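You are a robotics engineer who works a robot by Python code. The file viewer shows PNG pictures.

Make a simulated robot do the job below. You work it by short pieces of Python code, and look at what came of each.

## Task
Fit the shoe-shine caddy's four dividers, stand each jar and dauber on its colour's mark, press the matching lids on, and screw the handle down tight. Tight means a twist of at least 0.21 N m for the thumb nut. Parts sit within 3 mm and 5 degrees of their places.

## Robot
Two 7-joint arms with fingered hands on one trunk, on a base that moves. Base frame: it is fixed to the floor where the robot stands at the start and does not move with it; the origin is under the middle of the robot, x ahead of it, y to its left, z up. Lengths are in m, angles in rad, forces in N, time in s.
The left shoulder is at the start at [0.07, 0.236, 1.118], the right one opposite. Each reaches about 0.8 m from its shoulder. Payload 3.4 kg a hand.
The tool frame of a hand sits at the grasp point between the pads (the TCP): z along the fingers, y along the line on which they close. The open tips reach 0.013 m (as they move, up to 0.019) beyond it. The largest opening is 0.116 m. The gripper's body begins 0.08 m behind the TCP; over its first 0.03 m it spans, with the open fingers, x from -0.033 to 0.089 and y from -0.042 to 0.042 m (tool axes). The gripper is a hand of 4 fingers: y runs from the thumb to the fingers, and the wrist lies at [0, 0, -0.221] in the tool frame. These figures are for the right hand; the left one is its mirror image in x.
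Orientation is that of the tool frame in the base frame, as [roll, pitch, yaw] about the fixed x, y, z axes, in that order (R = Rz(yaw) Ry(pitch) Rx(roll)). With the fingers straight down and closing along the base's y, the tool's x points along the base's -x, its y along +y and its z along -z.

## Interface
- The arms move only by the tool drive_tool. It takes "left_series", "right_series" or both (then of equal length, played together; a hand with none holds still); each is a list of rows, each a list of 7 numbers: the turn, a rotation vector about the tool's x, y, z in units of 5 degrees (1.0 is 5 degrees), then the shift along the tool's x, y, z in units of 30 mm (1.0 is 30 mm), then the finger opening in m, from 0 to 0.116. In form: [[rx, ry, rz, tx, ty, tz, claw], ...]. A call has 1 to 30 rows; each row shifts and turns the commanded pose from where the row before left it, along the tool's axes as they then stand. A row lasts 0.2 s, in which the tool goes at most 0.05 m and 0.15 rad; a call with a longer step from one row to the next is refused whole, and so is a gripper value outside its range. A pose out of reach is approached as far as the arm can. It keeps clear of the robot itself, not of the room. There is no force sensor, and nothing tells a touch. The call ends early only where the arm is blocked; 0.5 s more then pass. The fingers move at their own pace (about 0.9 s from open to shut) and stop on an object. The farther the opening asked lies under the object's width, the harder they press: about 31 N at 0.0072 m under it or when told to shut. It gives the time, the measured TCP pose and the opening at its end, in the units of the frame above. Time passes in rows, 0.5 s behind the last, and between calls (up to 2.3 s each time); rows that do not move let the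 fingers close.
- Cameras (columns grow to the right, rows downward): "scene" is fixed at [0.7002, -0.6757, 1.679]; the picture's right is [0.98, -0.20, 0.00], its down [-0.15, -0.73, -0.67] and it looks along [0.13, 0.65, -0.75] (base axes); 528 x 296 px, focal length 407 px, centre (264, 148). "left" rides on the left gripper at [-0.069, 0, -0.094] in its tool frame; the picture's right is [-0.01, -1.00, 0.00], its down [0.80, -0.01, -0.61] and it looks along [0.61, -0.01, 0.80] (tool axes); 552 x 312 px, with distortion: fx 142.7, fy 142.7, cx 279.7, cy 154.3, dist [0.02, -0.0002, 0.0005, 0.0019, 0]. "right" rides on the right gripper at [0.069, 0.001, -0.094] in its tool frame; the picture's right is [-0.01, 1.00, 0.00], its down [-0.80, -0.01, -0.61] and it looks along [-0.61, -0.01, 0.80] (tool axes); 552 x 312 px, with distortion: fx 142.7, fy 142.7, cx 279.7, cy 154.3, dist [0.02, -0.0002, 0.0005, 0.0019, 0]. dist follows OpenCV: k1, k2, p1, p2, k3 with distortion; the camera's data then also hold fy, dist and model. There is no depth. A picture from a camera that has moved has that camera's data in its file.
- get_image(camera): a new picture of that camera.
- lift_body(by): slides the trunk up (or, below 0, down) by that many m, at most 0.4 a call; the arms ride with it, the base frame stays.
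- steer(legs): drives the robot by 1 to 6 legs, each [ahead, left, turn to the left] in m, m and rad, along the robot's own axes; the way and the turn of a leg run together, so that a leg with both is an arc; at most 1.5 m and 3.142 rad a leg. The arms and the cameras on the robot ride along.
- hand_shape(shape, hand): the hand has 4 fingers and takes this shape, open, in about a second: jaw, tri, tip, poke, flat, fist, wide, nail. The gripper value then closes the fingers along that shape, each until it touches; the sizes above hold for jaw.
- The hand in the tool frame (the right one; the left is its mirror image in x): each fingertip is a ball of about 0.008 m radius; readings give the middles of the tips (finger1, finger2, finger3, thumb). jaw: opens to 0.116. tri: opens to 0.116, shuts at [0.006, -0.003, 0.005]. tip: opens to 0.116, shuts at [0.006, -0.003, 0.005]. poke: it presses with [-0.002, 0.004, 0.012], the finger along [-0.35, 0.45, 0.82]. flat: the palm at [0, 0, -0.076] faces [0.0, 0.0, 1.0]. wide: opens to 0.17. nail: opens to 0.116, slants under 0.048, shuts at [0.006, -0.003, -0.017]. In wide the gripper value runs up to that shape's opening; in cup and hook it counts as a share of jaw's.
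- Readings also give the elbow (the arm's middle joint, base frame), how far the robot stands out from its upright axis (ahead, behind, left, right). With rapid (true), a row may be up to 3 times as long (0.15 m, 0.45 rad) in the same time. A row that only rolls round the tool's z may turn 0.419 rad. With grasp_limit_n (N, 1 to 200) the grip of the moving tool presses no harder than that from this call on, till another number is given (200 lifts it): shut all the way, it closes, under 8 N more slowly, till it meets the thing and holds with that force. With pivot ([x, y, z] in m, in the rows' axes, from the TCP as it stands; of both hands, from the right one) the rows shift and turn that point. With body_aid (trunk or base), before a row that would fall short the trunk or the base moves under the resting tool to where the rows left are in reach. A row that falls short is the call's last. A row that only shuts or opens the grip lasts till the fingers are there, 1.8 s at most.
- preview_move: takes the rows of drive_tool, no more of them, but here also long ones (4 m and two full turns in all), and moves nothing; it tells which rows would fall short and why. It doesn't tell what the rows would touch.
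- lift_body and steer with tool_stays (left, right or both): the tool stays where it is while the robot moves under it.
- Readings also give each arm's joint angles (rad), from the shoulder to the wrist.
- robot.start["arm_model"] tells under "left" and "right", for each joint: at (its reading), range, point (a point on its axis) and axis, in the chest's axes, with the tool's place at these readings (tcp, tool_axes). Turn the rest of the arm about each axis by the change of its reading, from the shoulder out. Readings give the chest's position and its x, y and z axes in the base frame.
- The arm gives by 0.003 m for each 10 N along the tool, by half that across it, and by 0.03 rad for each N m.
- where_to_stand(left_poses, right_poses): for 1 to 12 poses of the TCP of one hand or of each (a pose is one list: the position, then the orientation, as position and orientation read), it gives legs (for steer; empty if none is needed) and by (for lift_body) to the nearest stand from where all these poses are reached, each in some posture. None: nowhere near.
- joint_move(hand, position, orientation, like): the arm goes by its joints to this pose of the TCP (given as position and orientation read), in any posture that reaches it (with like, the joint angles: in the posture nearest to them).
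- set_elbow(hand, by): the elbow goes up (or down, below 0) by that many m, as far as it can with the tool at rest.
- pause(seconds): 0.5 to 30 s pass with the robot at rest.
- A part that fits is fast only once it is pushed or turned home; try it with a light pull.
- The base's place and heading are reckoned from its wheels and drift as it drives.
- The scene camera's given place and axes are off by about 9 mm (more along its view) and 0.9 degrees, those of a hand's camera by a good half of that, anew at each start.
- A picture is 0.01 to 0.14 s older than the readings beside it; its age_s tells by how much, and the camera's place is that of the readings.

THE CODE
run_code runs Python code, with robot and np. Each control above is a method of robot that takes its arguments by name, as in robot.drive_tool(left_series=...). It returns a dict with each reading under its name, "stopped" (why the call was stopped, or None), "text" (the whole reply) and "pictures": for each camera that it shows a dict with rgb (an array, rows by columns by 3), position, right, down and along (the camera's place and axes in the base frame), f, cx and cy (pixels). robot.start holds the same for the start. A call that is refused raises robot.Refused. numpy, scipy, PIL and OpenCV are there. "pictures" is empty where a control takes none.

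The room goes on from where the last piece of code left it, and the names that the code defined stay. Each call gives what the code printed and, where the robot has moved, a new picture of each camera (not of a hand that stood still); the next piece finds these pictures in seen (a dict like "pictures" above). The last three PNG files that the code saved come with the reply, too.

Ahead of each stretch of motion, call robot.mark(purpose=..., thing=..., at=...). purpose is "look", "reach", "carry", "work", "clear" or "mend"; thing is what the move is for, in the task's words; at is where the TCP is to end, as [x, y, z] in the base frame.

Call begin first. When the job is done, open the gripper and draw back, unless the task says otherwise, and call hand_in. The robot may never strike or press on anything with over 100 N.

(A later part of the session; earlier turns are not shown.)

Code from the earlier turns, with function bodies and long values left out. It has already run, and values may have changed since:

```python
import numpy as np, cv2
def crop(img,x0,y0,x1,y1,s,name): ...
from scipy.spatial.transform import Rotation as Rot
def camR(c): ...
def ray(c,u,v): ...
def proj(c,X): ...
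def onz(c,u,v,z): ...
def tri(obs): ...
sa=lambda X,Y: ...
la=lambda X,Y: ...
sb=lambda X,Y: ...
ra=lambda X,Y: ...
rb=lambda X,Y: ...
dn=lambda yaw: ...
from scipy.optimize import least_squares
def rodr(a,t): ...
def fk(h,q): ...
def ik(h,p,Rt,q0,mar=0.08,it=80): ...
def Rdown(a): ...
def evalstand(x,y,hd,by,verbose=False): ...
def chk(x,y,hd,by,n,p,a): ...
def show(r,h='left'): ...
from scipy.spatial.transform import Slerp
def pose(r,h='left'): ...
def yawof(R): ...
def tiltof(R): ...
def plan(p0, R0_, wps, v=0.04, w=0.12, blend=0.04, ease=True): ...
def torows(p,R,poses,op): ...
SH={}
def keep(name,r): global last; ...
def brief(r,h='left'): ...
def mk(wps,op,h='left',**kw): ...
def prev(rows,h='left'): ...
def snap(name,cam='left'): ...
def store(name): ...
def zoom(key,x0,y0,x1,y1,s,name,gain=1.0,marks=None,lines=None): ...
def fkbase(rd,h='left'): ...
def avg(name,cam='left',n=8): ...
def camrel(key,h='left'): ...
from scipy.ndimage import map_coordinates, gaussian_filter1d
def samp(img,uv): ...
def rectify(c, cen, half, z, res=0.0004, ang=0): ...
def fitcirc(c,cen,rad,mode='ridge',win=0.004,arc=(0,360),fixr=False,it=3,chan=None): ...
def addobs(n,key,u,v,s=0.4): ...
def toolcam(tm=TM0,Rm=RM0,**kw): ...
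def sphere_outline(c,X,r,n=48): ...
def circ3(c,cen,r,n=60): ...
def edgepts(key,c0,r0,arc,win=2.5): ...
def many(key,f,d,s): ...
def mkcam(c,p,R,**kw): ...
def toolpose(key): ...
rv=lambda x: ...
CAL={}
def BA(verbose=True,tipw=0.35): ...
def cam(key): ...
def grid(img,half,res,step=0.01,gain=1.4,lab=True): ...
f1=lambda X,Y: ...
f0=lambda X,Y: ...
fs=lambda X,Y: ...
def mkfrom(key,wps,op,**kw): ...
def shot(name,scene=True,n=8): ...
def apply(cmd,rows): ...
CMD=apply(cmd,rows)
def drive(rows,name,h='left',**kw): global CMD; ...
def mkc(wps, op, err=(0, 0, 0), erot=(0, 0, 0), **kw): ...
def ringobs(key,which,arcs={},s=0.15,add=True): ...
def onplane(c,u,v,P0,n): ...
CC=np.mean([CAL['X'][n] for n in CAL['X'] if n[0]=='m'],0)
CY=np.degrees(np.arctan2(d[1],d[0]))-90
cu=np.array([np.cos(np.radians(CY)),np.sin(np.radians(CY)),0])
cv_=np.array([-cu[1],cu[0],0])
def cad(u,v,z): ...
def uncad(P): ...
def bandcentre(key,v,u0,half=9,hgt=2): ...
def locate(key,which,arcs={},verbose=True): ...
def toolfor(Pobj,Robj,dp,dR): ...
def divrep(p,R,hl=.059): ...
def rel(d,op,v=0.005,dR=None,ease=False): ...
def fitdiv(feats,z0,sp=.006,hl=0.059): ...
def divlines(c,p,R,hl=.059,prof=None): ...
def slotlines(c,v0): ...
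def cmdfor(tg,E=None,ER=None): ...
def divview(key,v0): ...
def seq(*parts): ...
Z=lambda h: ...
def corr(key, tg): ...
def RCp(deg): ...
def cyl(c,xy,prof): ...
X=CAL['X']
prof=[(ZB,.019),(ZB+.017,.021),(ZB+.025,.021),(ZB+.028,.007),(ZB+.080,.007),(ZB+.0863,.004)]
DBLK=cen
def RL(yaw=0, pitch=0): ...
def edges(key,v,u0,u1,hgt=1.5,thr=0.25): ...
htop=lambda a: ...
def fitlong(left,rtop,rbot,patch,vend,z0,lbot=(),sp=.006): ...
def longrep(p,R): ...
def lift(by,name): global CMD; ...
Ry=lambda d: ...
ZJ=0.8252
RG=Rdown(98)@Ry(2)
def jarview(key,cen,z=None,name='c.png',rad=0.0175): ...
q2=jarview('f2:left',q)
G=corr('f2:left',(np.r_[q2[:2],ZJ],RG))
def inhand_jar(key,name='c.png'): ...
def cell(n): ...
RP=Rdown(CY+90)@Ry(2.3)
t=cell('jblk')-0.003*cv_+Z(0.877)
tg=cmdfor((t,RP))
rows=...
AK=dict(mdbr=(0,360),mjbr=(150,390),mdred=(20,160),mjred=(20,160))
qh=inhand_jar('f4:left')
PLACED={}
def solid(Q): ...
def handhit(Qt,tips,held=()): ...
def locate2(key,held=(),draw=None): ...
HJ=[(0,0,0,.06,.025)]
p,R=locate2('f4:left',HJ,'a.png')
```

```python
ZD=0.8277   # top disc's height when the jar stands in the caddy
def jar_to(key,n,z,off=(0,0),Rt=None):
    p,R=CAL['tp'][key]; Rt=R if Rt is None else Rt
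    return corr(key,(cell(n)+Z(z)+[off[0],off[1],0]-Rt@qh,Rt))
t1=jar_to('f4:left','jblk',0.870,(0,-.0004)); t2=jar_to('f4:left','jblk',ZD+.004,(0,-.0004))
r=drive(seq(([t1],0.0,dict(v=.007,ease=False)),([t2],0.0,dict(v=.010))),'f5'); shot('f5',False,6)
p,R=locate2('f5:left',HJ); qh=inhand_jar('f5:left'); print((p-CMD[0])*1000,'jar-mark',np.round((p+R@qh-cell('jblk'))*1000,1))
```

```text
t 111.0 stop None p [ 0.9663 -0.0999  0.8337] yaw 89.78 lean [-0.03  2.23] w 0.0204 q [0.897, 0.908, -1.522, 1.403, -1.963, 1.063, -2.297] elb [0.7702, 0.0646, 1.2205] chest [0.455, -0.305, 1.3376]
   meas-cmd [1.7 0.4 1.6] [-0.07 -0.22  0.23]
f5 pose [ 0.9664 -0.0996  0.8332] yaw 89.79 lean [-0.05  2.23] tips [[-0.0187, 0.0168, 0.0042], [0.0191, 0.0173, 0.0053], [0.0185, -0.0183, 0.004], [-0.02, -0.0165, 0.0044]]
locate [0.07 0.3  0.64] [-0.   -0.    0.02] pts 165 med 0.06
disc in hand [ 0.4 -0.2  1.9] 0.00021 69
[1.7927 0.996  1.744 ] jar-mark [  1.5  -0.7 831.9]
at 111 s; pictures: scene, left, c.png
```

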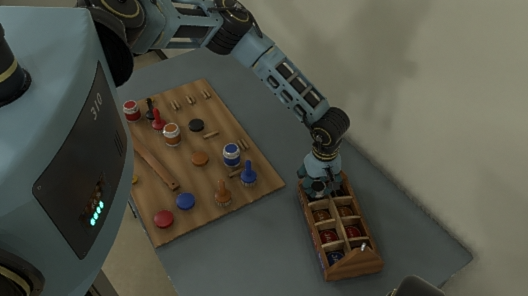

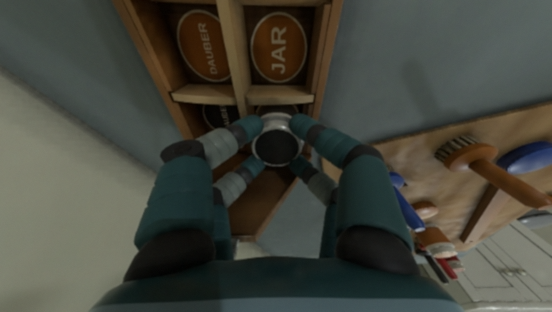

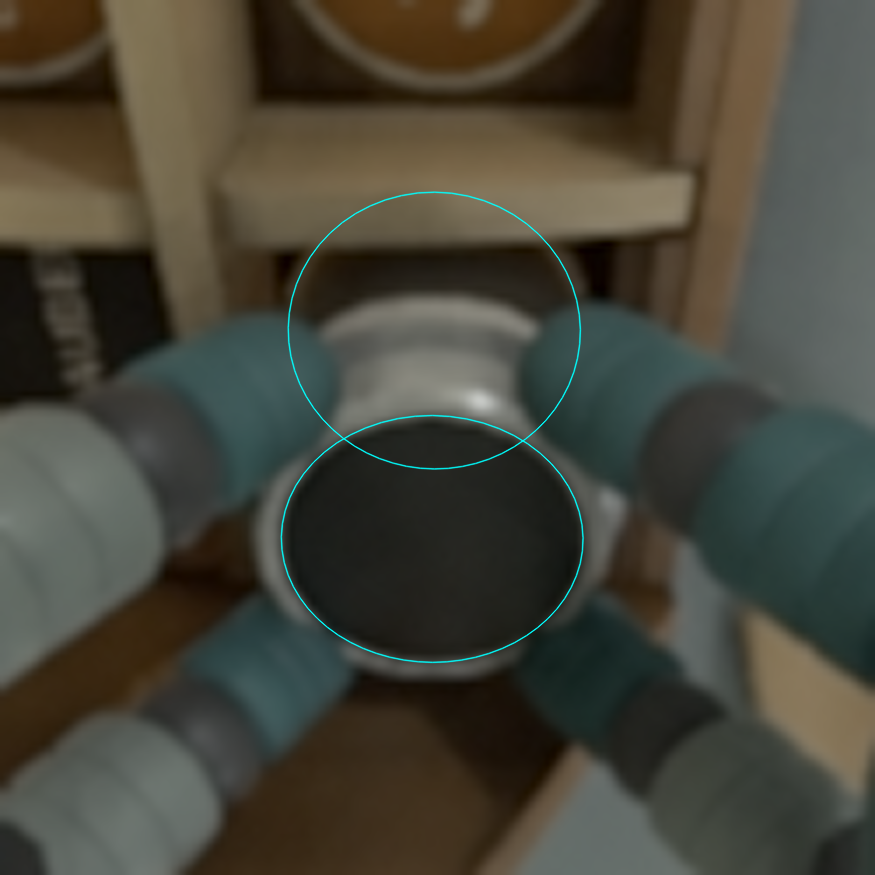

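```python
t1=jar_to('f5:left','jblk',ZD+.002,(0.0002,-.0002)); t2=(t1[0]+Z(-.003),t1[1])
r=drive(seq(([t1],0.0),([t2],0.0)),'f6'); shot('f6',False,4); p,R=locate2('f6:left',HJ); qh=inhand_jar('f6:left','b.png'); print((p-CMD[0])*1000,'jar-mark',np.round((p+R@qh-cell('jblk'))*1000,1))
robot.mark(purpose='clear',thing='black jar',at=(CMD[0]+Z(.05)).tolist())
r=drive(seq(('grip',0.036),([(CMD[0]+[0,-.003,.05],CMD[1])],0.036,dict(v=.018,ease=False))),'f7'); shot('f7',False,6)
JS=[(0.77,0.819,.024),(0.819,0.8295,.0205)]; PLACED['jblk']=JS
p,R=locate2('f7:left'); JPOS={}; JPOS['blk']=jarview('f7:left',cell('jblk')+Z(ZD))
```

```text
t 111.9 stop None p [ 0.964  -0.0986  0.8297] yaw 89.78 lean [0.04 2.23] w 0.0204 q [0.888, 0.902, -1.525, 1.395, -1.967, 1.051, -2.297] elb [0.7699, 0.0622, 1.2216] chest [0.4545, -0.3051, 1.3377]
   meas-cmd [0.7 1.2 2.8] [-0.07 -0.28  0.23]
f6 pose [ 0.9648 -0.0983  0.8297] yaw 89.82 lean [0.04 2.23] tips [[-0.0187, 0.0168, 0.0042], [0.0191, 0.0173, 0.0053], [0.0185, -0.0183, 0.004], [-0.02, -0.0165, 0.0044]]
locate [ 0.21 -0.34 -0.2 ] [0.01 0.01 0.02] pts 163 med 0.07
disc in hand [ 0.6 -0.2  2. ] 0.00021 68
[1.6918 1.1527 2.6085] jar-mark [  0.1   0.1 827.5]
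t 113.8 stop None p [ 0.9632 -0.1034  0.8783] yaw 89.78 lean [0.04 2.23] w 0.0355 q [0.953, 0.997, -1.497, 1.567, -1.955, 1.157, -2.248] elb [0.7681, 0.0796, 1.2378] chest [0.4546, -0.305, 1.3376]
   meas-cmd [-0.1 -0.6  1.4] [-0.07 -0.28  0.23]
f7 pose [ 0.9635 -0.1025  0.8788] yaw 89.79 lean [0.11 2.26] tips [[-0.0189, 0.0268, 0.0032], [0.0193, 0.0257, 0.0046], [0.0195, -0.0267, 0.0055], [-0.0191, -0.0267, 0.0054]]
locate [-0.4  -0.14  0.36] [-0.01  0.01 -0.01] pts 173 med 0.09
top [ 0.9645 -0.0986  0.8277] 0.0174 0.00013 72 off [-0.3 -0.5]
at 114 s; pictures: scene, left, b.png, c.png
```

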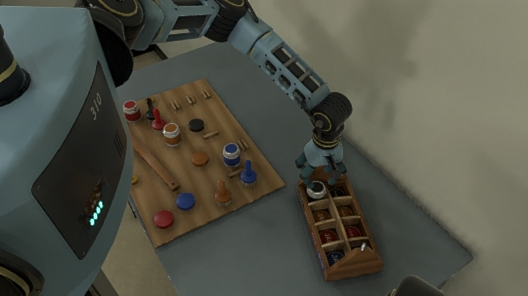

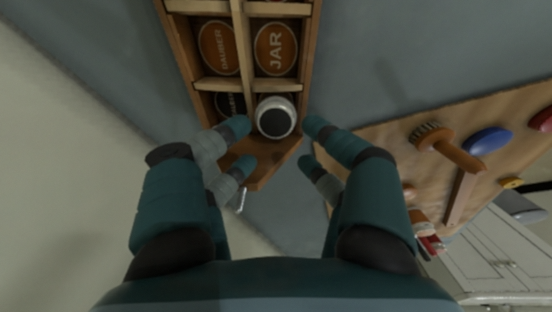

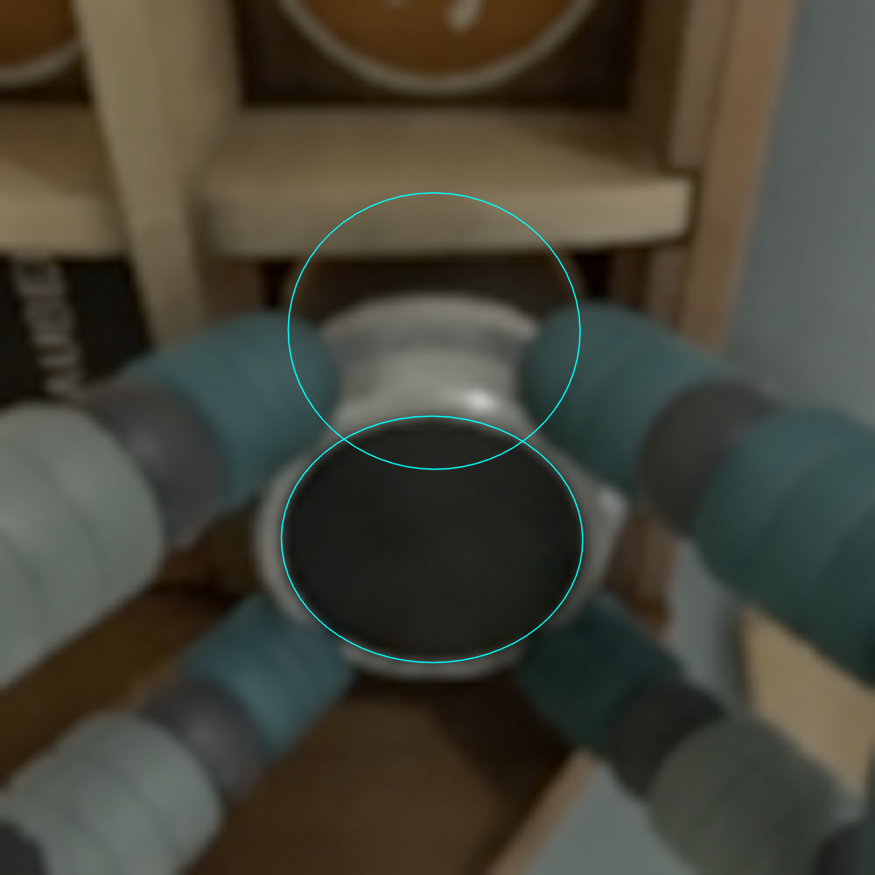

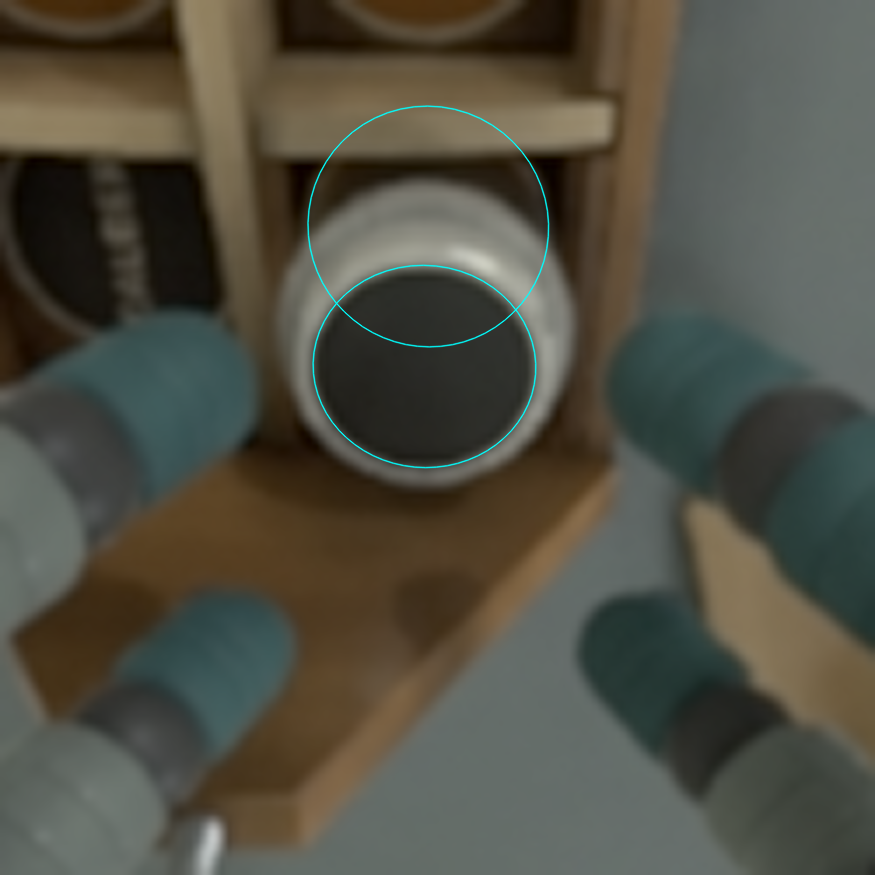

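```python
def plan(p0,R0_,wps,v=0.04,w=0.12,blend=0.04,ease=True):
    Ps=[np.array(p0,float)]+[np.array(x[0],float) for x in wps]; Rs=[R0_]+[x[1] for x in wps]
    n=len(Ps); seg=[np.linalg.norm(Ps[i+1]-Ps[i]) for i in range(n-1)]
    sl=Slerp(np.arange(n),Rot.from_matrix(np.array(Rs)))
    U=np.linspace(0,n-1,200*(n-1)+1); X=np.array([np.interp(U,np.arange(n),np.array(Ps)[:,k]) for k in range(3)]).T
    for i in range(1,n-1):
        if min(seg[i-1],seg[i])<1e-6: continue
        b=min(blend,seg[i-1]/2,seg[i]/2); ua=i-b/seg[i-1]; ub=i+b/seg[i]
        A=Ps[i]+(Ps[i-1]-Ps[i])*b/seg[i-1]; B=Ps[i]+(Ps[i+1]-Ps[i])*b/seg[i]
        m=(U>ua)&(U<ub); s=np.interp(U[m],[ua,i,ub],[0,.5,1])[:,None]; X[m]=(1-s)**2*A+2*s*(1-s)*Ps[i]+s*s*B
    RR=sl(U); dl=np.linalg.norm(np.diff(X,axis=0),axis=1)/v; da=(RR[:-1].inv()*RR[1:]).magnitude()/w
    c=np.r_[0,np.cumsum(np.maximum(np.maximum(dl,da),1e-9))]; tot=c[-1]
    if ease and tot>1.5:
        tail=[.8,.6,.42,.26,.12] if tot>5 else [.65,.3]; head=[.55]
        wt=np.array(head+[1.]*max(0,int(np.ceil(tot-sum(tail)-sum(head))))+tail)
    else: wt=np.ones(max(1,int(np.ceil(tot-1e-6))))
    s=np.cumsum(wt)/wt.sum()*tot; u=np.interp(s,c,U); u[-1]=n-1
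    return [(np.array([np.interp(ui,U,X[:,k]) for k in range(3)]),sl(ui).as_matrix()) for ui in u]
EB=np.array([-0.0005,0.0005,-0.0008]); ERB=np.array([-.1,-.3,.2])
g=np.r_[X['jbr'][:2],ZJ]; RG=Rdown(158); G=cmdfor((g+Z(.052),RG),EB,ERB)
rows=seq(([(CMD[0]+[-.01,-.003,.075],CMD[1]),((0.82,0.05,0.955),Rdown(125)),(G[0]+Z(.06),G[1]),G],0.046,dict(v=.044,w=.13,blend=.05))); print(len(rows)); prev(rows)
robot.mark(purpose='reach',thing='brown jar',at=g.tolist())
r=drive(rows,'g1'); p,R=shot('g1'); q=jarview('g1:left',np.r_[X['jbr'][:2],.8233])
```

```text
17
preview: every row is in reach
left fingertips at the last pose, as now bent (base frame): [[0.637, 0.212, 0.873], [0.601, 0.225, 0.872], [0.581, 0.176, 0.871], [0.617, 0.163, 0.871]]
t 117.7 stop None p [0.6086 0.1959 0.8757] yaw 157.96 lean [ 0.18 -0.17] w 0.0453 q [0.88, 2.07, -2.286, 1.932, -1.773, 0.216, -1.829] elb [0.5424, 0.1733, 1.3948] chest [0.4537, -0.3022, 1.3372]
   meas-cmd [-0.9  0.7 -2.3] [-0.27 -0.48  0.16]
g1 pose [0.6089 0.1962 0.8759] yaw 157.99 lean [ 0.14 -0.13] tips [[-0.0192, 0.0311, 0.0033], [0.0194, 0.0313, 0.0048], [0.0192, -0.0307, 0.0053], [-0.0191, -0.031, 0.0055]]
top [0.6084 0.1958 0.8233] 0.0176 0.0001 72 off [-0.6  0.1]
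at 118 s; pictures: scene, left, c.png
```

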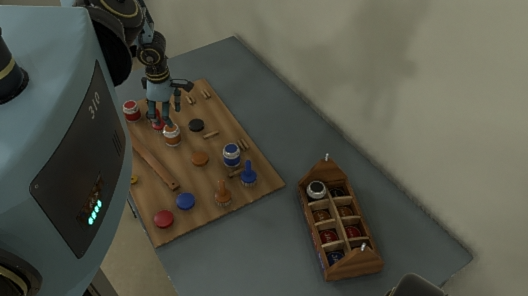

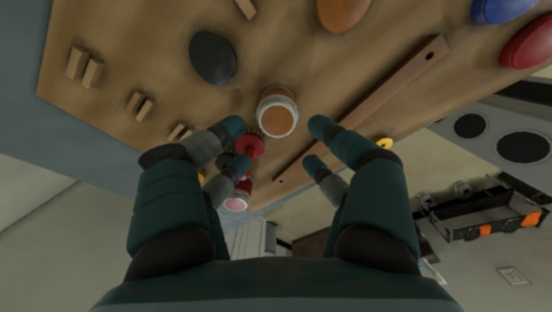

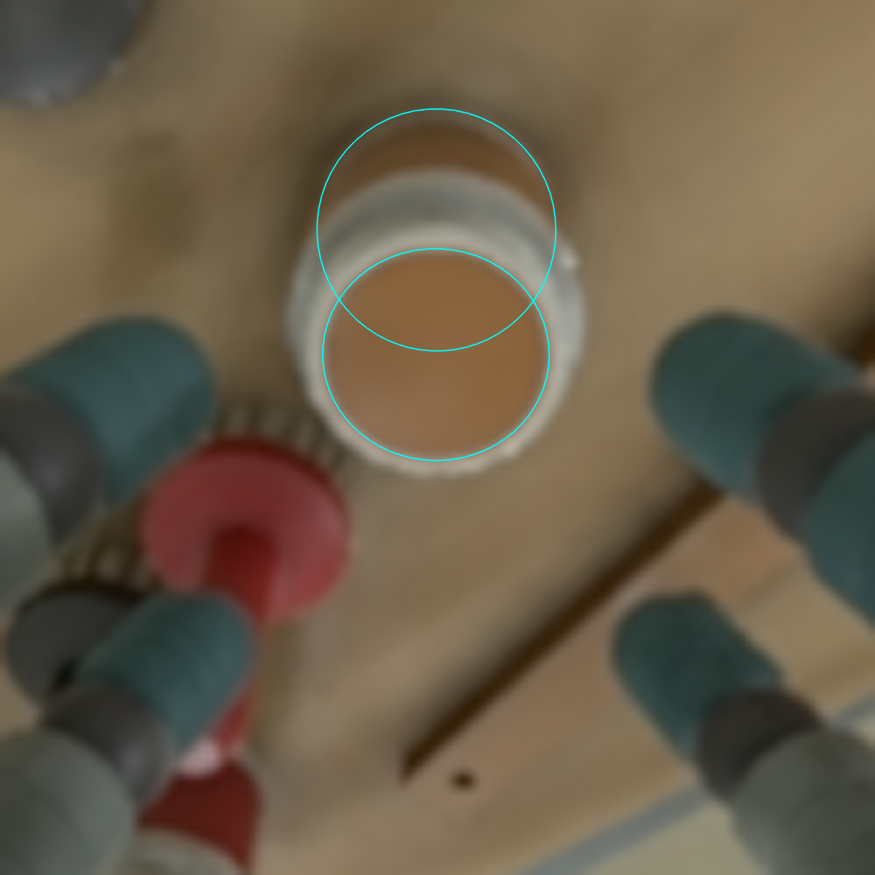

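```python
def pickjar(tag,q,RG,keyabove):
    g=np.r_[q[:2],ZJ]; G=corr(keyabove,(g,RG))
    r=drive(seq(([G],0.040,dict(v=.016))),tag+'2'); p,R=shot(tag+'2',False,4); q2=jarview(tag+'2:left',q,name='b.png'); d=p-np.r_[q2[:2],ZJ]; print('tool-jar',np.round(d*1000,1))
    if np.linalg.norm(d)>0.005 or r['stopped']: return None
    parts=[([corr(tag+'2:left',(np.r_[q2[:2],ZJ],RG))],0.036)] if (np.linalg.norm(d[:2])>0.0016 or abs(d[2])>.0012) else []
    r=drive(seq(*parts,('grip',0.0)),tag+'3',grasp_limit_n=15); shot(tag+'3',False,6); return inhand_jar(tag+'3:left')
qh=pickjar('g',q,RG,'g1:left')
```

```text
t 119.1 stop None p [0.6076 0.1945 0.825 ] yaw 158.02 lean [-0.42 -0.12] w 0.0397 q [1.101, 1.894, -2.564, 1.773, -1.969, 0.145, -1.578] elb [0.5687, 0.183, 1.3489] chest [0.4539, -0.3022, 1.3372]
   meas-cmd [-1.5 -0.3 -2.3] [-0.35 -0.02  0.21]
g2 pose [0.6083 0.1953 0.825 ] yaw 158.03 lean [-0.44 -0.12] tips [[-0.0189, 0.0277, 0.0045], [0.0194, 0.028, 0.0034], [0.0187, -0.0283, 0.0056], [-0.0192, -0.0276, 0.0049]]
top [0.609  0.1952 0.8233] 0.0178 0.00011 72 off [ 0.5 -0.6]
tool-jar [-0.7  0.1 -0.2]
t 120.6 stop None p [0.6078 0.1947 0.8248] yaw 158.02 lean [-0.42 -0.12] w 0.0229 q [1.103, 1.892, -2.564, 1.772, -1.969, 0.147, -1.578] elb [0.5687, 0.183, 1.3489] chest [0.4539, -0.302, 1.3372]
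   meas-cmd [-1.3 -0.1 -2.5] [-0.35 -0.02  0.21]
g3 pose [0.6085 0.1955 0.8248] yaw 158.02 lean [-0.46 -0.11] tips [[-0.0188, 0.0188, 0.0042], [0.0184, 0.0175, 0.0041], [0.0189, -0.0169, 0.004], [-0.0188, -0.0167, 0.0045]]
disc in hand [-1.4  0.8  0. ] 0.00015 71
at 121 s; pictures: scene, left, b.png, c.png
```

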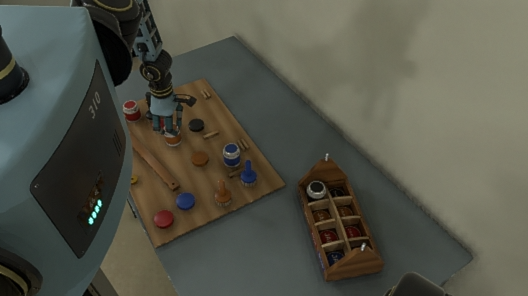

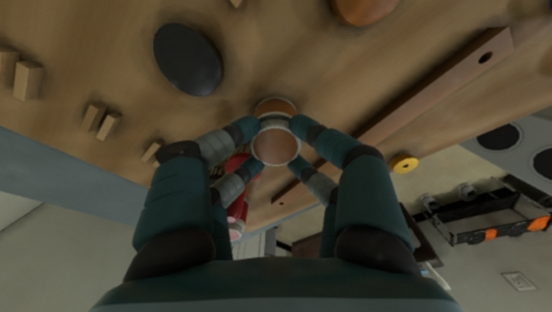

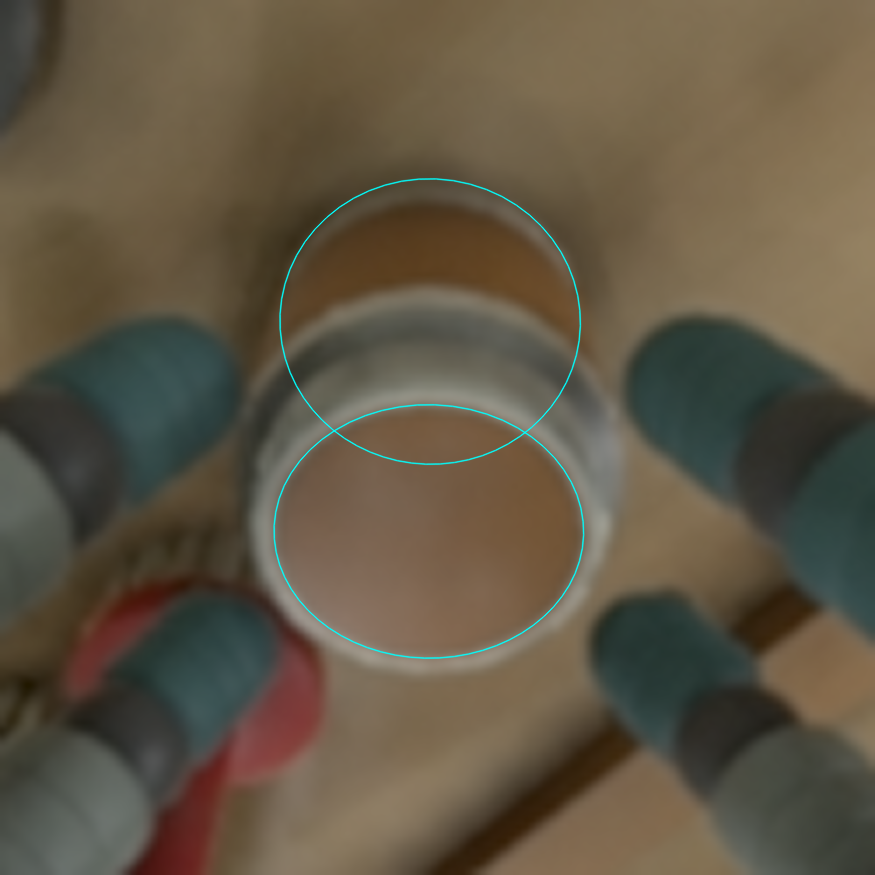

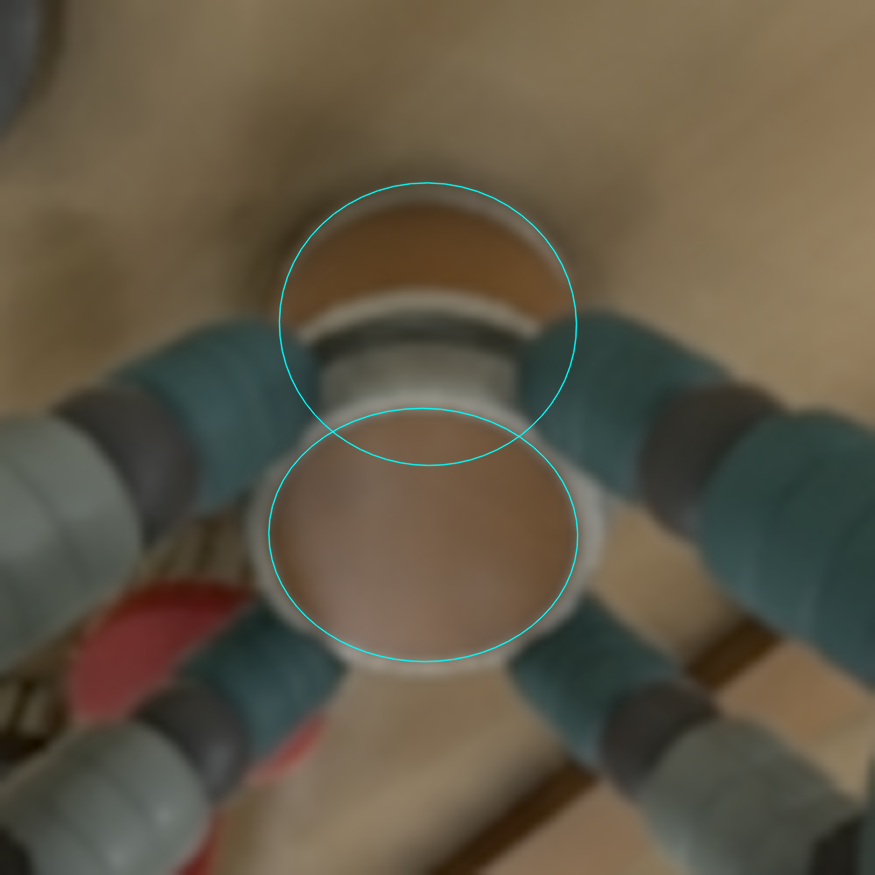

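```python
def inhand_jar(key,name='c.png',z=None):
    c=toolcam(CAL['tm'],CAL['Rm'],rgb=SH[key]['rgb']); z=ZH if z is None else z
    q,rr,e,k=fitcirc(c,[0,0,z],0.0176,'edge',win=0.0035,chan=(1,1,1)); print('disc in hand',np.round(q*1000,1),round(rr,4),round(e,5),k)
    zoom(key,215,70,340,195,7,name,1.4,lines=cyl(c,q,[(z,rr),(z+.0566,.0235)])); return q
def carryjar(tag,n,RP,via,off=np.zeros(3)):
    global qh
    tg=cmdfor((cell(n)+off+Z(0.877),RP))
    rows=seq(([(CMD[0]+Z(.02),CMD[1])],0.0,dict(v=.01,ease=False)),
      ([(CMD[0]+Z(.12),CMD[1])]+via+[(tg[0]+off+Z(.068),tg[1]),tg],0.0,dict(v=.042,w=.13,blend=.04))); print(len(rows)); r=prev(rows)
    if 'every row' not in r['text']: return
    r=drive(rows,tag+'4'); shot(tag+'4'); p,R=locate2(tag+'4:left',HJ,'a.png'); qh=inhand_jar(tag+'4:left'); print((p-CMD[0])*1000,'jar-mark',np.round((p+R@qh-cell(n))*1000,1))
ZH=toolpose('g3:left')[0][2]-0.8233-0.0003; print(ZH)
E0=np.array([0.001,0.0011,0.0012])
robot.mark(purpose='carry',thing='brown jar',at=(cell('jbr')+Z(.83)).tolist())
carryjar('g','jbr',Rdown(CY+90),[((0.80,0.005,0.95),Rdown(120))])
```

```text
0.0012070109114018183
21
preview: every row is in reach
left fingertips at the last pose, as now bent (base frame): [[0.983, -0.178, 0.873], [0.982, -0.14, 0.872], [0.947, -0.14, 0.872], [0.947, -0.178, 0.872]]
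t 125.4 stop None p [ 0.9643 -0.1585  0.8763] yaw 89.73 lean [-0.03 -0.17] w 0.0229 q [0.922, 0.871, -1.44, 1.527, -1.984, 1.187, -2.192] elb [0.7786, 0.0536, 1.2258] chest [0.4562, -0.3062, 1.3378]
   meas-cmd [0.7 0.3 0.5] [-0.17 -0.21  0.17]
g4 pose [ 0.9647 -0.1583  0.8762] yaw 89.67 lean [ 0.02 -0.14] tips [[-0.0188, 0.0188, 0.0042], [0.019, 0.0171, 0.0041], [0.0189, -0.0169, 0.004], [-0.0188, -0.0167, 0.0045]]
locate [-0.31  0.91  0.16] [-0.04  0.02 -0.01] pts 187 med 0.12
disc in hand [-0.8  0.4  1.2] 0.0175 0.0002 64
[0.7947 1.3754 0.5969] jar-mark [  0.2  -0.5 875.2]
at 125 s; pictures: scene, left, a.png, c.png
```

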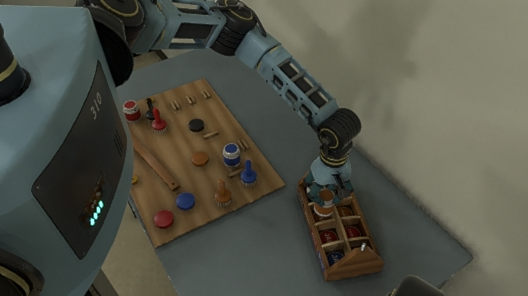

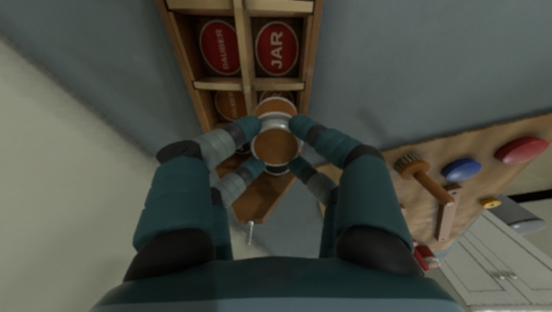

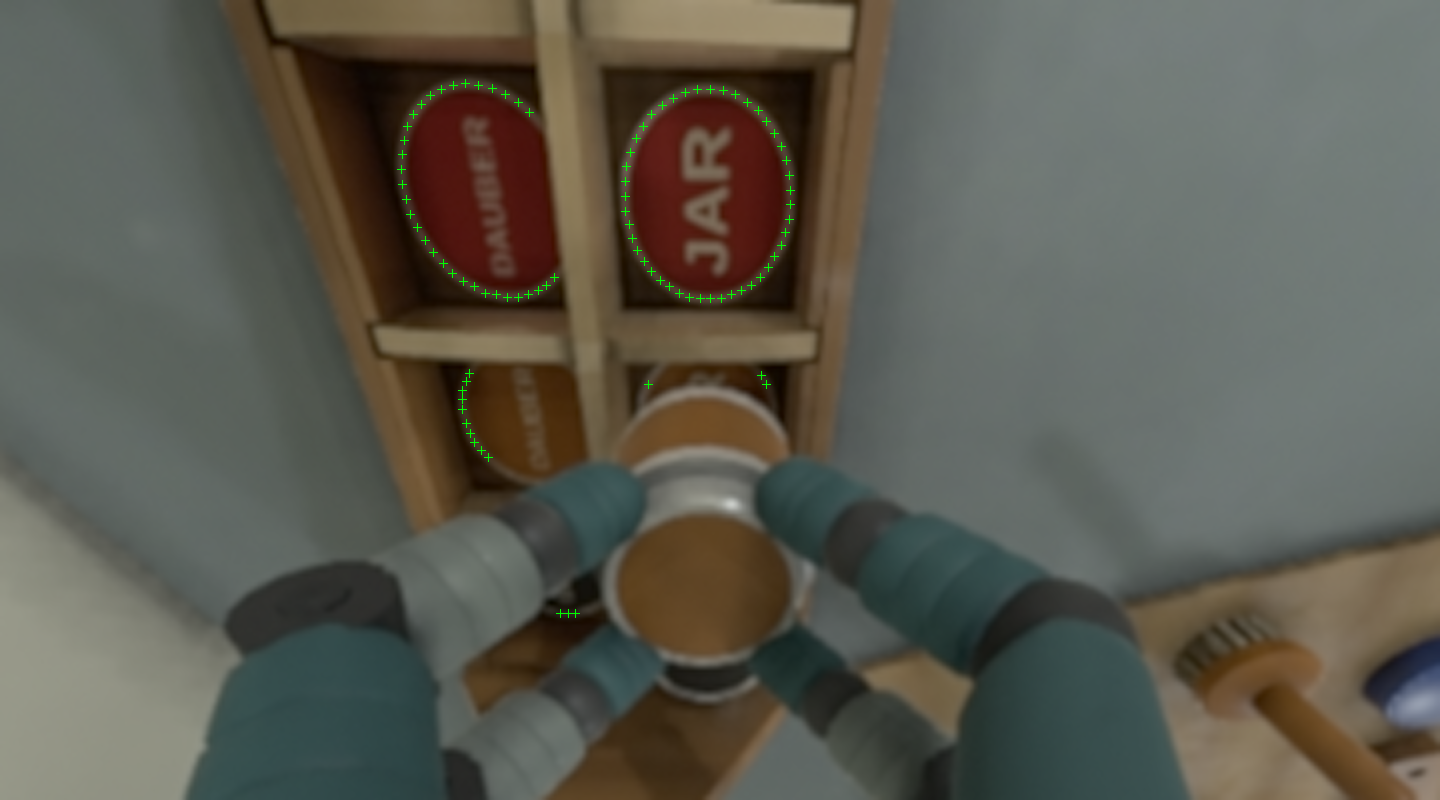

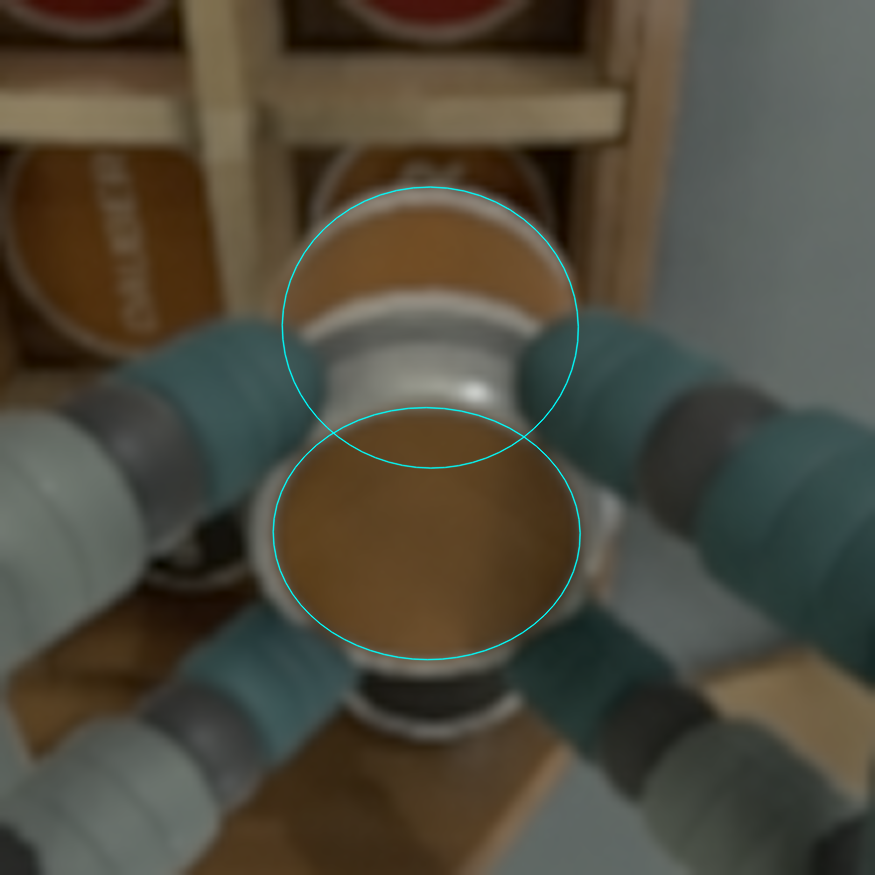

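```python
def setjar(tag,n,colname,off=(0,0),away=np.zeros(3)):
    global qh
    t1=jar_to(tag+'4:left',n,0.870,(off[0]-.0004,off[1])); t2=(t1[0]+Z(ZD+.004-.870),t1[1])
    r=drive(seq(([t1,t2],0.0,dict(v=.011,blend=.001))),tag+'5'); shot(tag+'5',False,5)
    p,R=locate2(tag+'5:left',HJ); qh=inhand_jar(tag+'5:left','b.png'); d=p+R@qh-cell(n); print((p-CMD[0])*1000,'jar-mark',np.round(d*1000,1))
    if (p-CMD[0])[2]>0.0032 or np.linalg.norm(d[:2])>.003: print('CHECK'); return
    t1=jar_to(tag+'5:left',n,ZD+.002,off); t2=(t1[0]+Z(-.003),t1[1])
    r=drive(seq(([t1],0.0),([t2],0.0)),tag+'6'); shot(tag+'6',False,3); p,R=locate2(tag+'6:left',HJ); print((p-CMD[0])*1000,'jar-mark',np.round((p+R@qh-cell(n))*1000,1))
    robot.mark(purpose='clear',thing=colname+' jar',at=(CMD[0]+Z(.05)).tolist())
    r=drive(seq(('grip',0.036),([(CMD[0]+away+Z(.05),CMD[1])],0.036,dict(v=.018,ease=False))),tag+'7'); shot(tag+'7',False,6)
    PLACED[n]=JS; p,R=locate2(tag+'7:left'); JPOS[n[1:]]=jarview(tag+'7:left',cell(n)+Z(ZD))
setjar('g','jbr','brown',(-0.0003,0))
```

```text
t 127.3 stop None p [ 0.9626 -0.1596  0.8311] yaw 89.73 lean [-0.03 -0.11] w 0.0222 q [0.867, 0.794, -1.464, 1.391, -2.011, 1.096, -2.224] elb [0.7778, 0.0361, 1.2039] chest [0.4564, -0.3063, 1.3378]
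   meas-cmd [-0.  -1.3 -1.2] [-0.11 -0.22  0.17]
g5 pose [ 0.963  -0.1589  0.832 ] yaw 89.73 lean [-0.01 -0.12] tips [[-0.0188, 0.0188, 0.0042], [0.019, 0.0171, 0.0041], [0.0189, -0.0169, 0.004], [-0.0188, -0.0167, 0.0045]]
locate [0.25 0.87 1.03] [-0.01 -0.01 -0.04] pts 163 med 0.07
disc in hand [-0.8  0.2  1.2] 0.0176 0.00026 59
[0.5957 0.2781 0.6971] jar-mark [ -1.1  -1.2 831.8]
t 128.3 stop None p [ 0.9636 -0.1566  0.8287] yaw 89.73 lean [-0.03 -0.11] w 0.0224 q [0.862, 0.785, -1.464, 1.365, -2.005, 1.086, -2.239] elb [0.7775, 0.0337, 1.2021] chest [0.4547, -0.3058, 1.3384]
   meas-cmd [0.2 0.5 1.5] [-0.11 -0.22  0.17]
g6 pose [ 0.9642 -0.1568  0.8282] yaw 89.72 lean [-0.07 -0.06] tips [[-0.0188, 0.0188, 0.0042], [0.019, 0.0171, 0.0041], [0.0189, -0.0169, 0.004], [-0.0188, -0.0167, 0.0045]]
locate [-0.27  0.49  0.58] [-0.01 -0.   -0.02] pts 162 med 0.05
[0.4898 0.882  1.5653] jar-mark [ -0.4   0.6 827.6]
t 130.3 stop None p [ 0.9638 -0.1577  0.8768] yaw 89.73 lean [ 0.09 -0.17] w 0.038 q [0.923, 0.874, -1.438, 1.534, -1.986, 1.189, -2.189] elb [0.7808, 0.0545, 1.2228] chest [0.4567, -0.3045, 1.3383]
   meas-cmd [ 0.4 -0.6 -0.4] [-0.17 -0.34  0.17]
g7 pose [ 0.9644 -0.1578  0.8772] yaw 89.70 lean [ 0.11 -0.14] tips [[-0.0189, 0.0262, 0.0047], [0.0191, 0.0259, 0.005], [0.019, -0.0257, 0.0039], [-0.0193, -0.0262, 0.0052]]
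locate [-0.46  0.12  0.66] [-0.    0.01 -0.02] pts 176 med 0.12
top [ 0.9646 -0.1572  0.8277] 0.0175 0.00011 72 off [-0.   0.5]
at 130 s; pictures: scene, left, b.png, c.png
```

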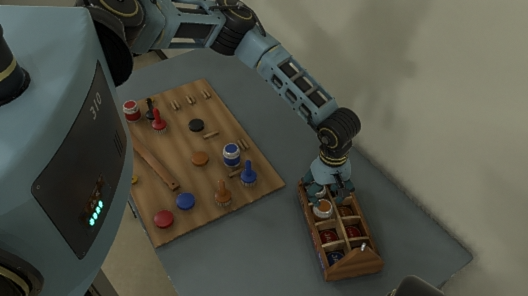

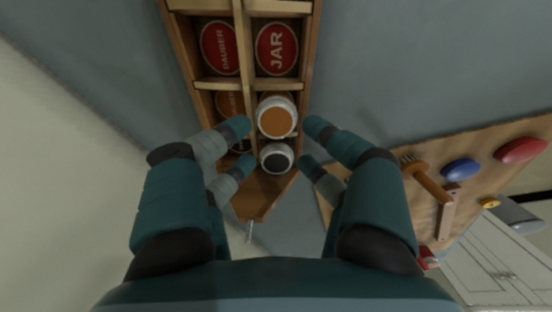

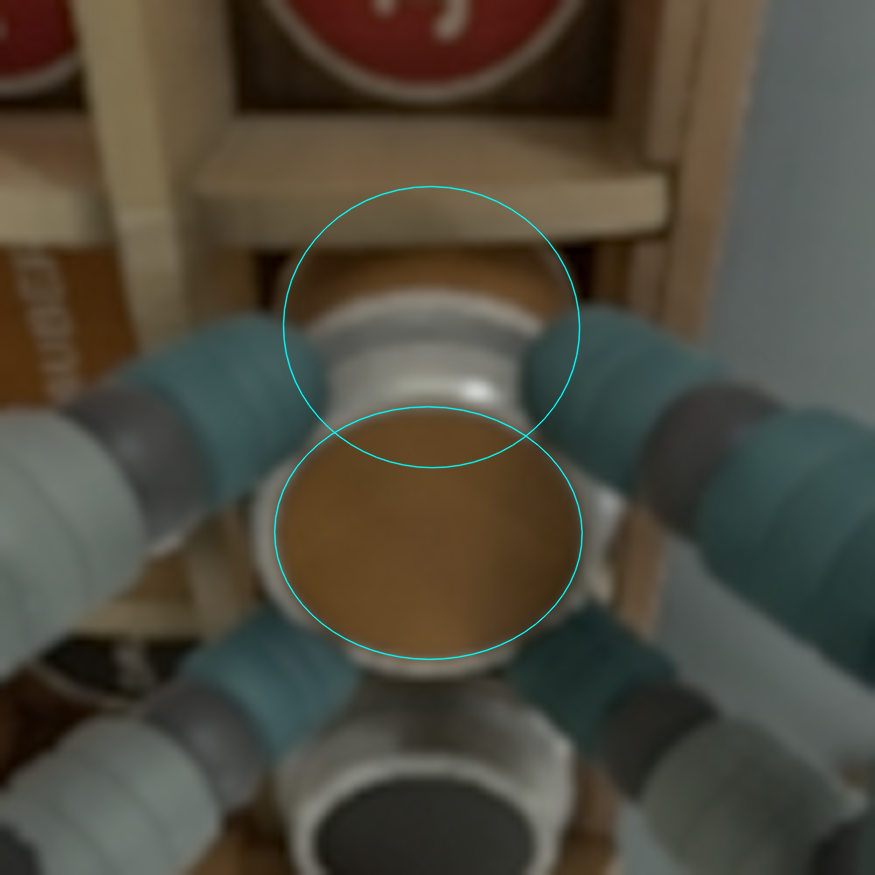

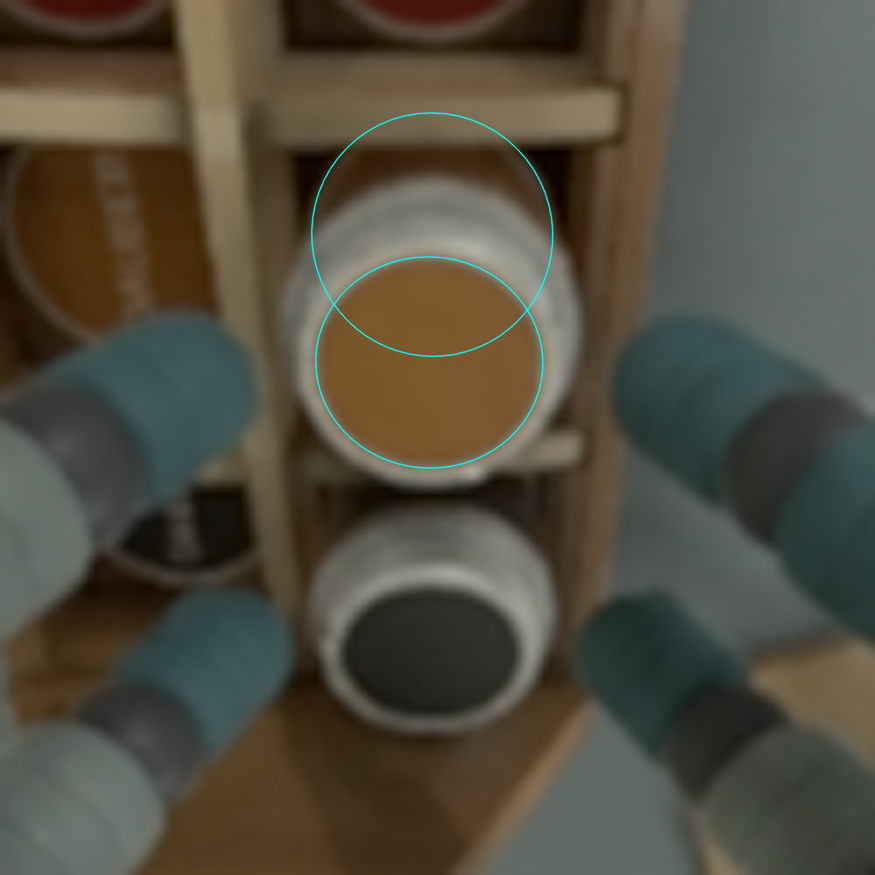

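```python
g=np.r_[X['jred'][:2],ZJ]; RG=Rdown(198); G=cmdfor((g+Z(.075),RG),EB,ERB)
rows=seq(([(CMD[0]+[-.01,0,.08],CMD[1]),((0.80,0.08,0.96),Rdown(130)),((0.62,0.27,0.96),Rdown(175)),(G[0]+Z(.055),G[1]),G],0.046,dict(v=.044,w=.13,blend=.06))); print(len(rows)); prev(rows)
c=apply(CMD,rows); r2=torows(*c,plan(*c,[(G[0]+Z(-.075),G[1])],v=.02),0.04); prev(rows+r2)
```

```text
22
preview: every row is in reach
left fingertips at the last pose, as now bent (base frame): [[0.5, 0.35, 0.894], [0.464, 0.338, 0.894], [0.48, 0.289, 0.895], [0.516, 0.3, 0.895]]
preview: every row is in reach
left fingertips at the last pose, as now bent (base frame): [[0.5, 0.35, 0.819], [0.464, 0.338, 0.819], [0.48, 0.289, 0.82], [0.517, 0.3, 0.82]]
at 130 s; pictures: scene
```

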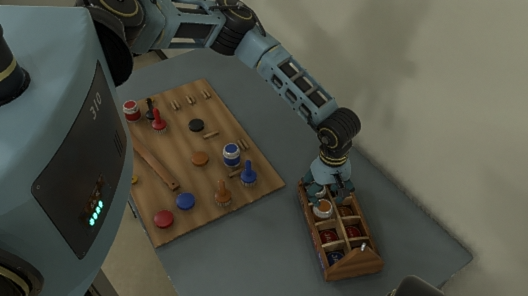

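```python
robot.mark(purpose='reach',thing='red jar',at=g.tolist())
r=drive(rows,'h1'); p,R=shot('h1'); q=jarview('h1:left',np.r_[X['jred'][:2],.8233])
c=cam('h1:left'); zoom('h1:left',100,0,460,220,4,'a.png',1.4,lines=cyl(c,DBLK,prof)+cyl(c,X['dred'],prof))
```

```text
t 135.7 stop None p [0.4897 0.3209 0.8978] yaw 198.14 lean [-0.26  0.07] w 0.0452 q [1.278, 2.381, -2.501, 1.433, -0.906, 0.557, -2.449] elb [0.4467, 0.1462, 1.3692] chest [0.4531, -0.3051, 1.3373]
   meas-cmd [-1.9 -0.4 -3.2] [-0.03 -0.04  0.34]
h1 pose [0.4902 0.3214 0.8988] yaw 198.06 lean [-0.3   0.03] tips [[-0.0201, 0.0323, 0.0048], [0.0199, 0.0312, 0.0054], [0.0178, -0.0307, 0.0049], [-0.0197, -0.0309, 0.0048]]
top [0.4915 0.3228 0.8233] 0.0175 0.0001 72 off [0.3 1. ]
at 136 s; pictures: scene, left, c.png, a.png
```

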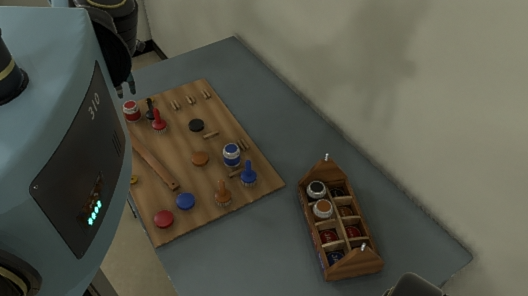

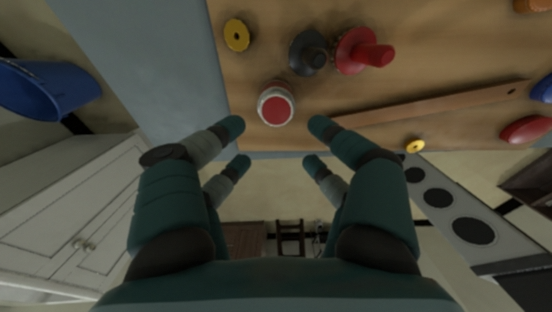

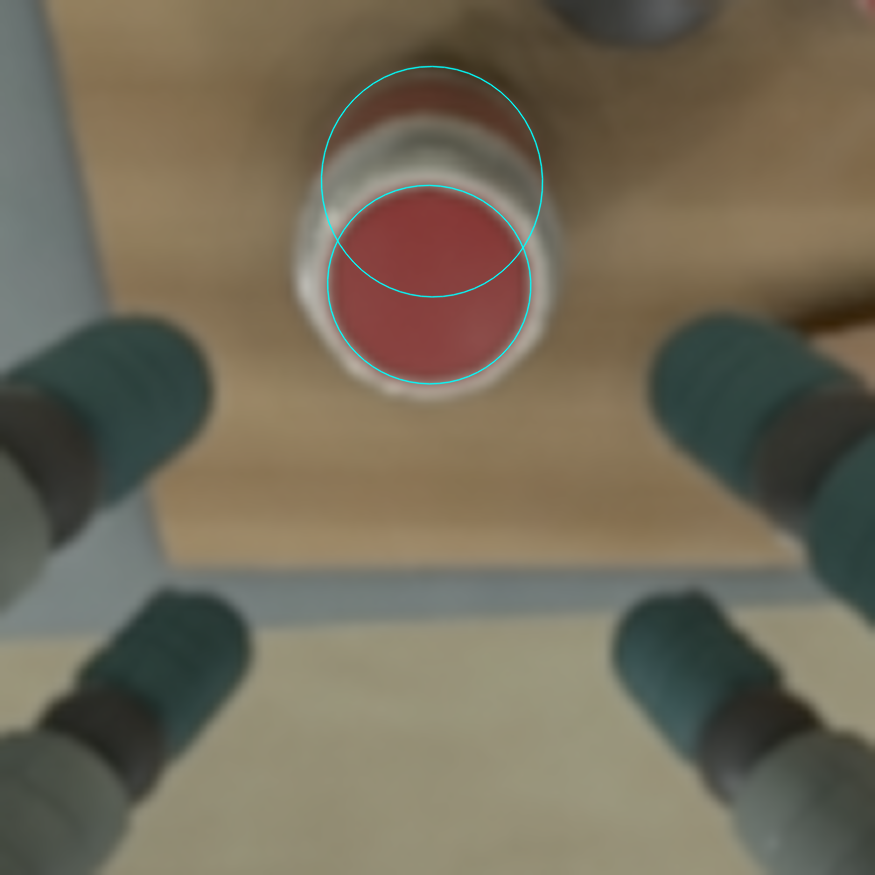

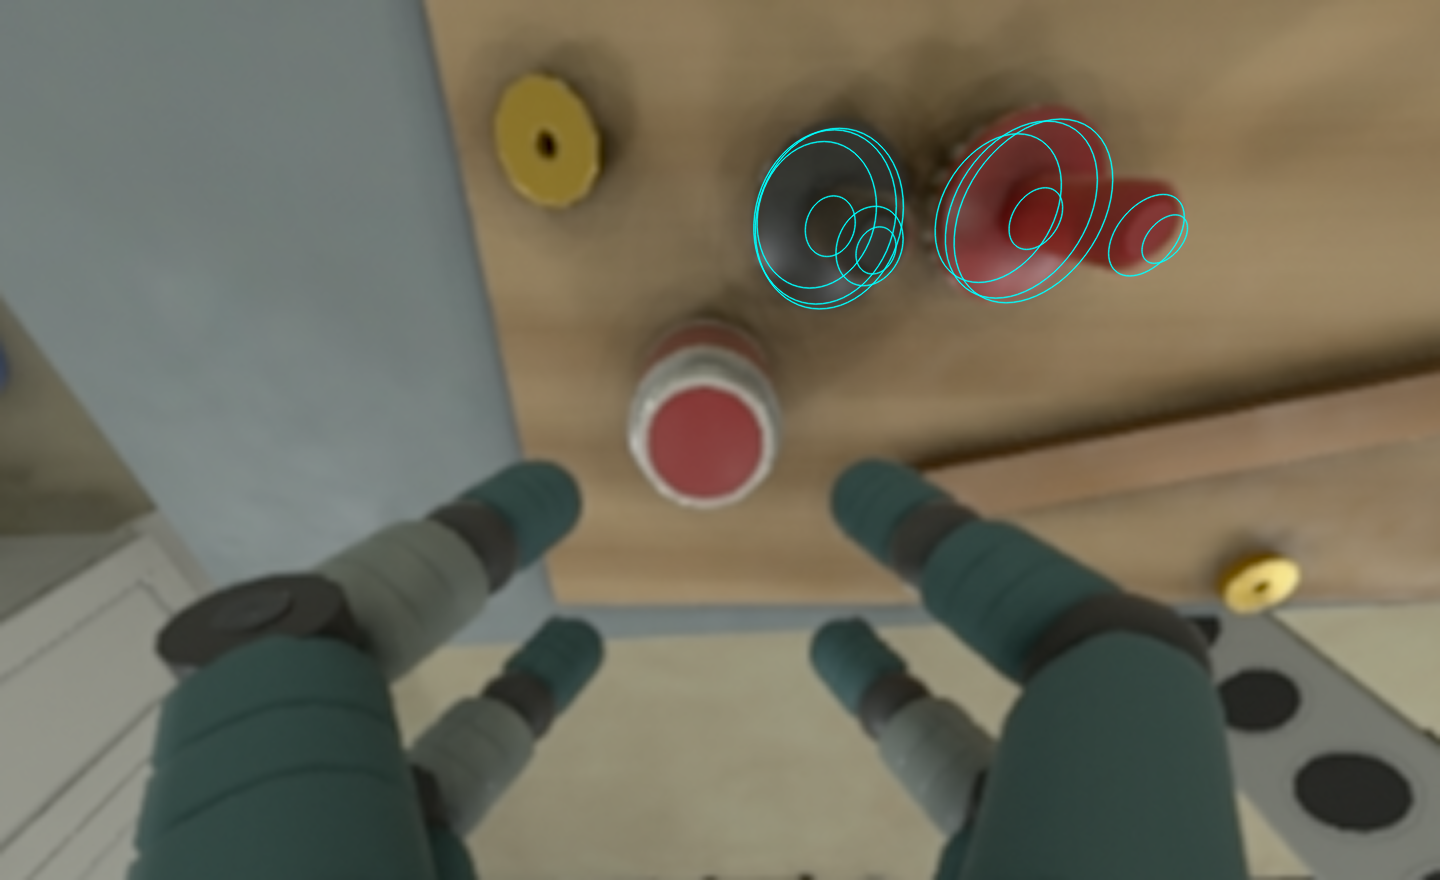

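```python
ZH=0.0013
qh=pickjar('h',q,RG,'h1:left')
```

```text
t 137.7 stop None p [0.4909 0.32   0.8264] yaw 198.02 lean [ 0.26 -0.07] w 0.0403 q [1.78, 2.508, -2.564, 1.166, -1.344, 0.71, -2.37] elb [0.4261, 0.1252, 1.2727] chest [0.4523, -0.3028, 1.3399]
   meas-cmd [-2.  -2.7 -1. ] [-0.14 -0.27  0.29]
h2 pose [0.4906 0.3208 0.8255] yaw 198.00 lean [ 0.23 -0.1 ] tips [[-0.0192, 0.0273, 0.0053], [0.0197, 0.0279, 0.0042], [0.0184, -0.028, 0.0041], [-0.019, -0.0278, 0.0051]]
top [0.4898 0.3221 0.8233] 0.0179 9e-05 72 off [-1.6 -0.7]
tool-jar [ 0.8 -1.3  0.3]
t 139.1 stop None p [0.4911 0.3203 0.8263] yaw 198.02 lean [0.23 0.04] w 0.0212 q [1.78, 2.506, -2.564, 1.164, -1.344, 0.71, -2.37] elb [0.4275, 0.1234, 1.2733] chest [0.4523, -0.3027, 1.3399]
   meas-cmd [-1.8 -2.4 -1.1] [-0.03 -0.23  0.29]
h3 pose [0.4908 0.3212 0.8254] yaw 198.01 lean [ 0.21 -0.03] tips [[-0.0191, 0.0176, 0.0043], [0.0194, 0.0189, 0.0041], [0.0195, -0.0179, 0.004], [-0.0201, -0.0169, 0.0046]]
disc in hand [0.1 0.2 1.3] 0.0177 0.0001 69
at 139 s; pictures: scene, left, b.png, c.png
```

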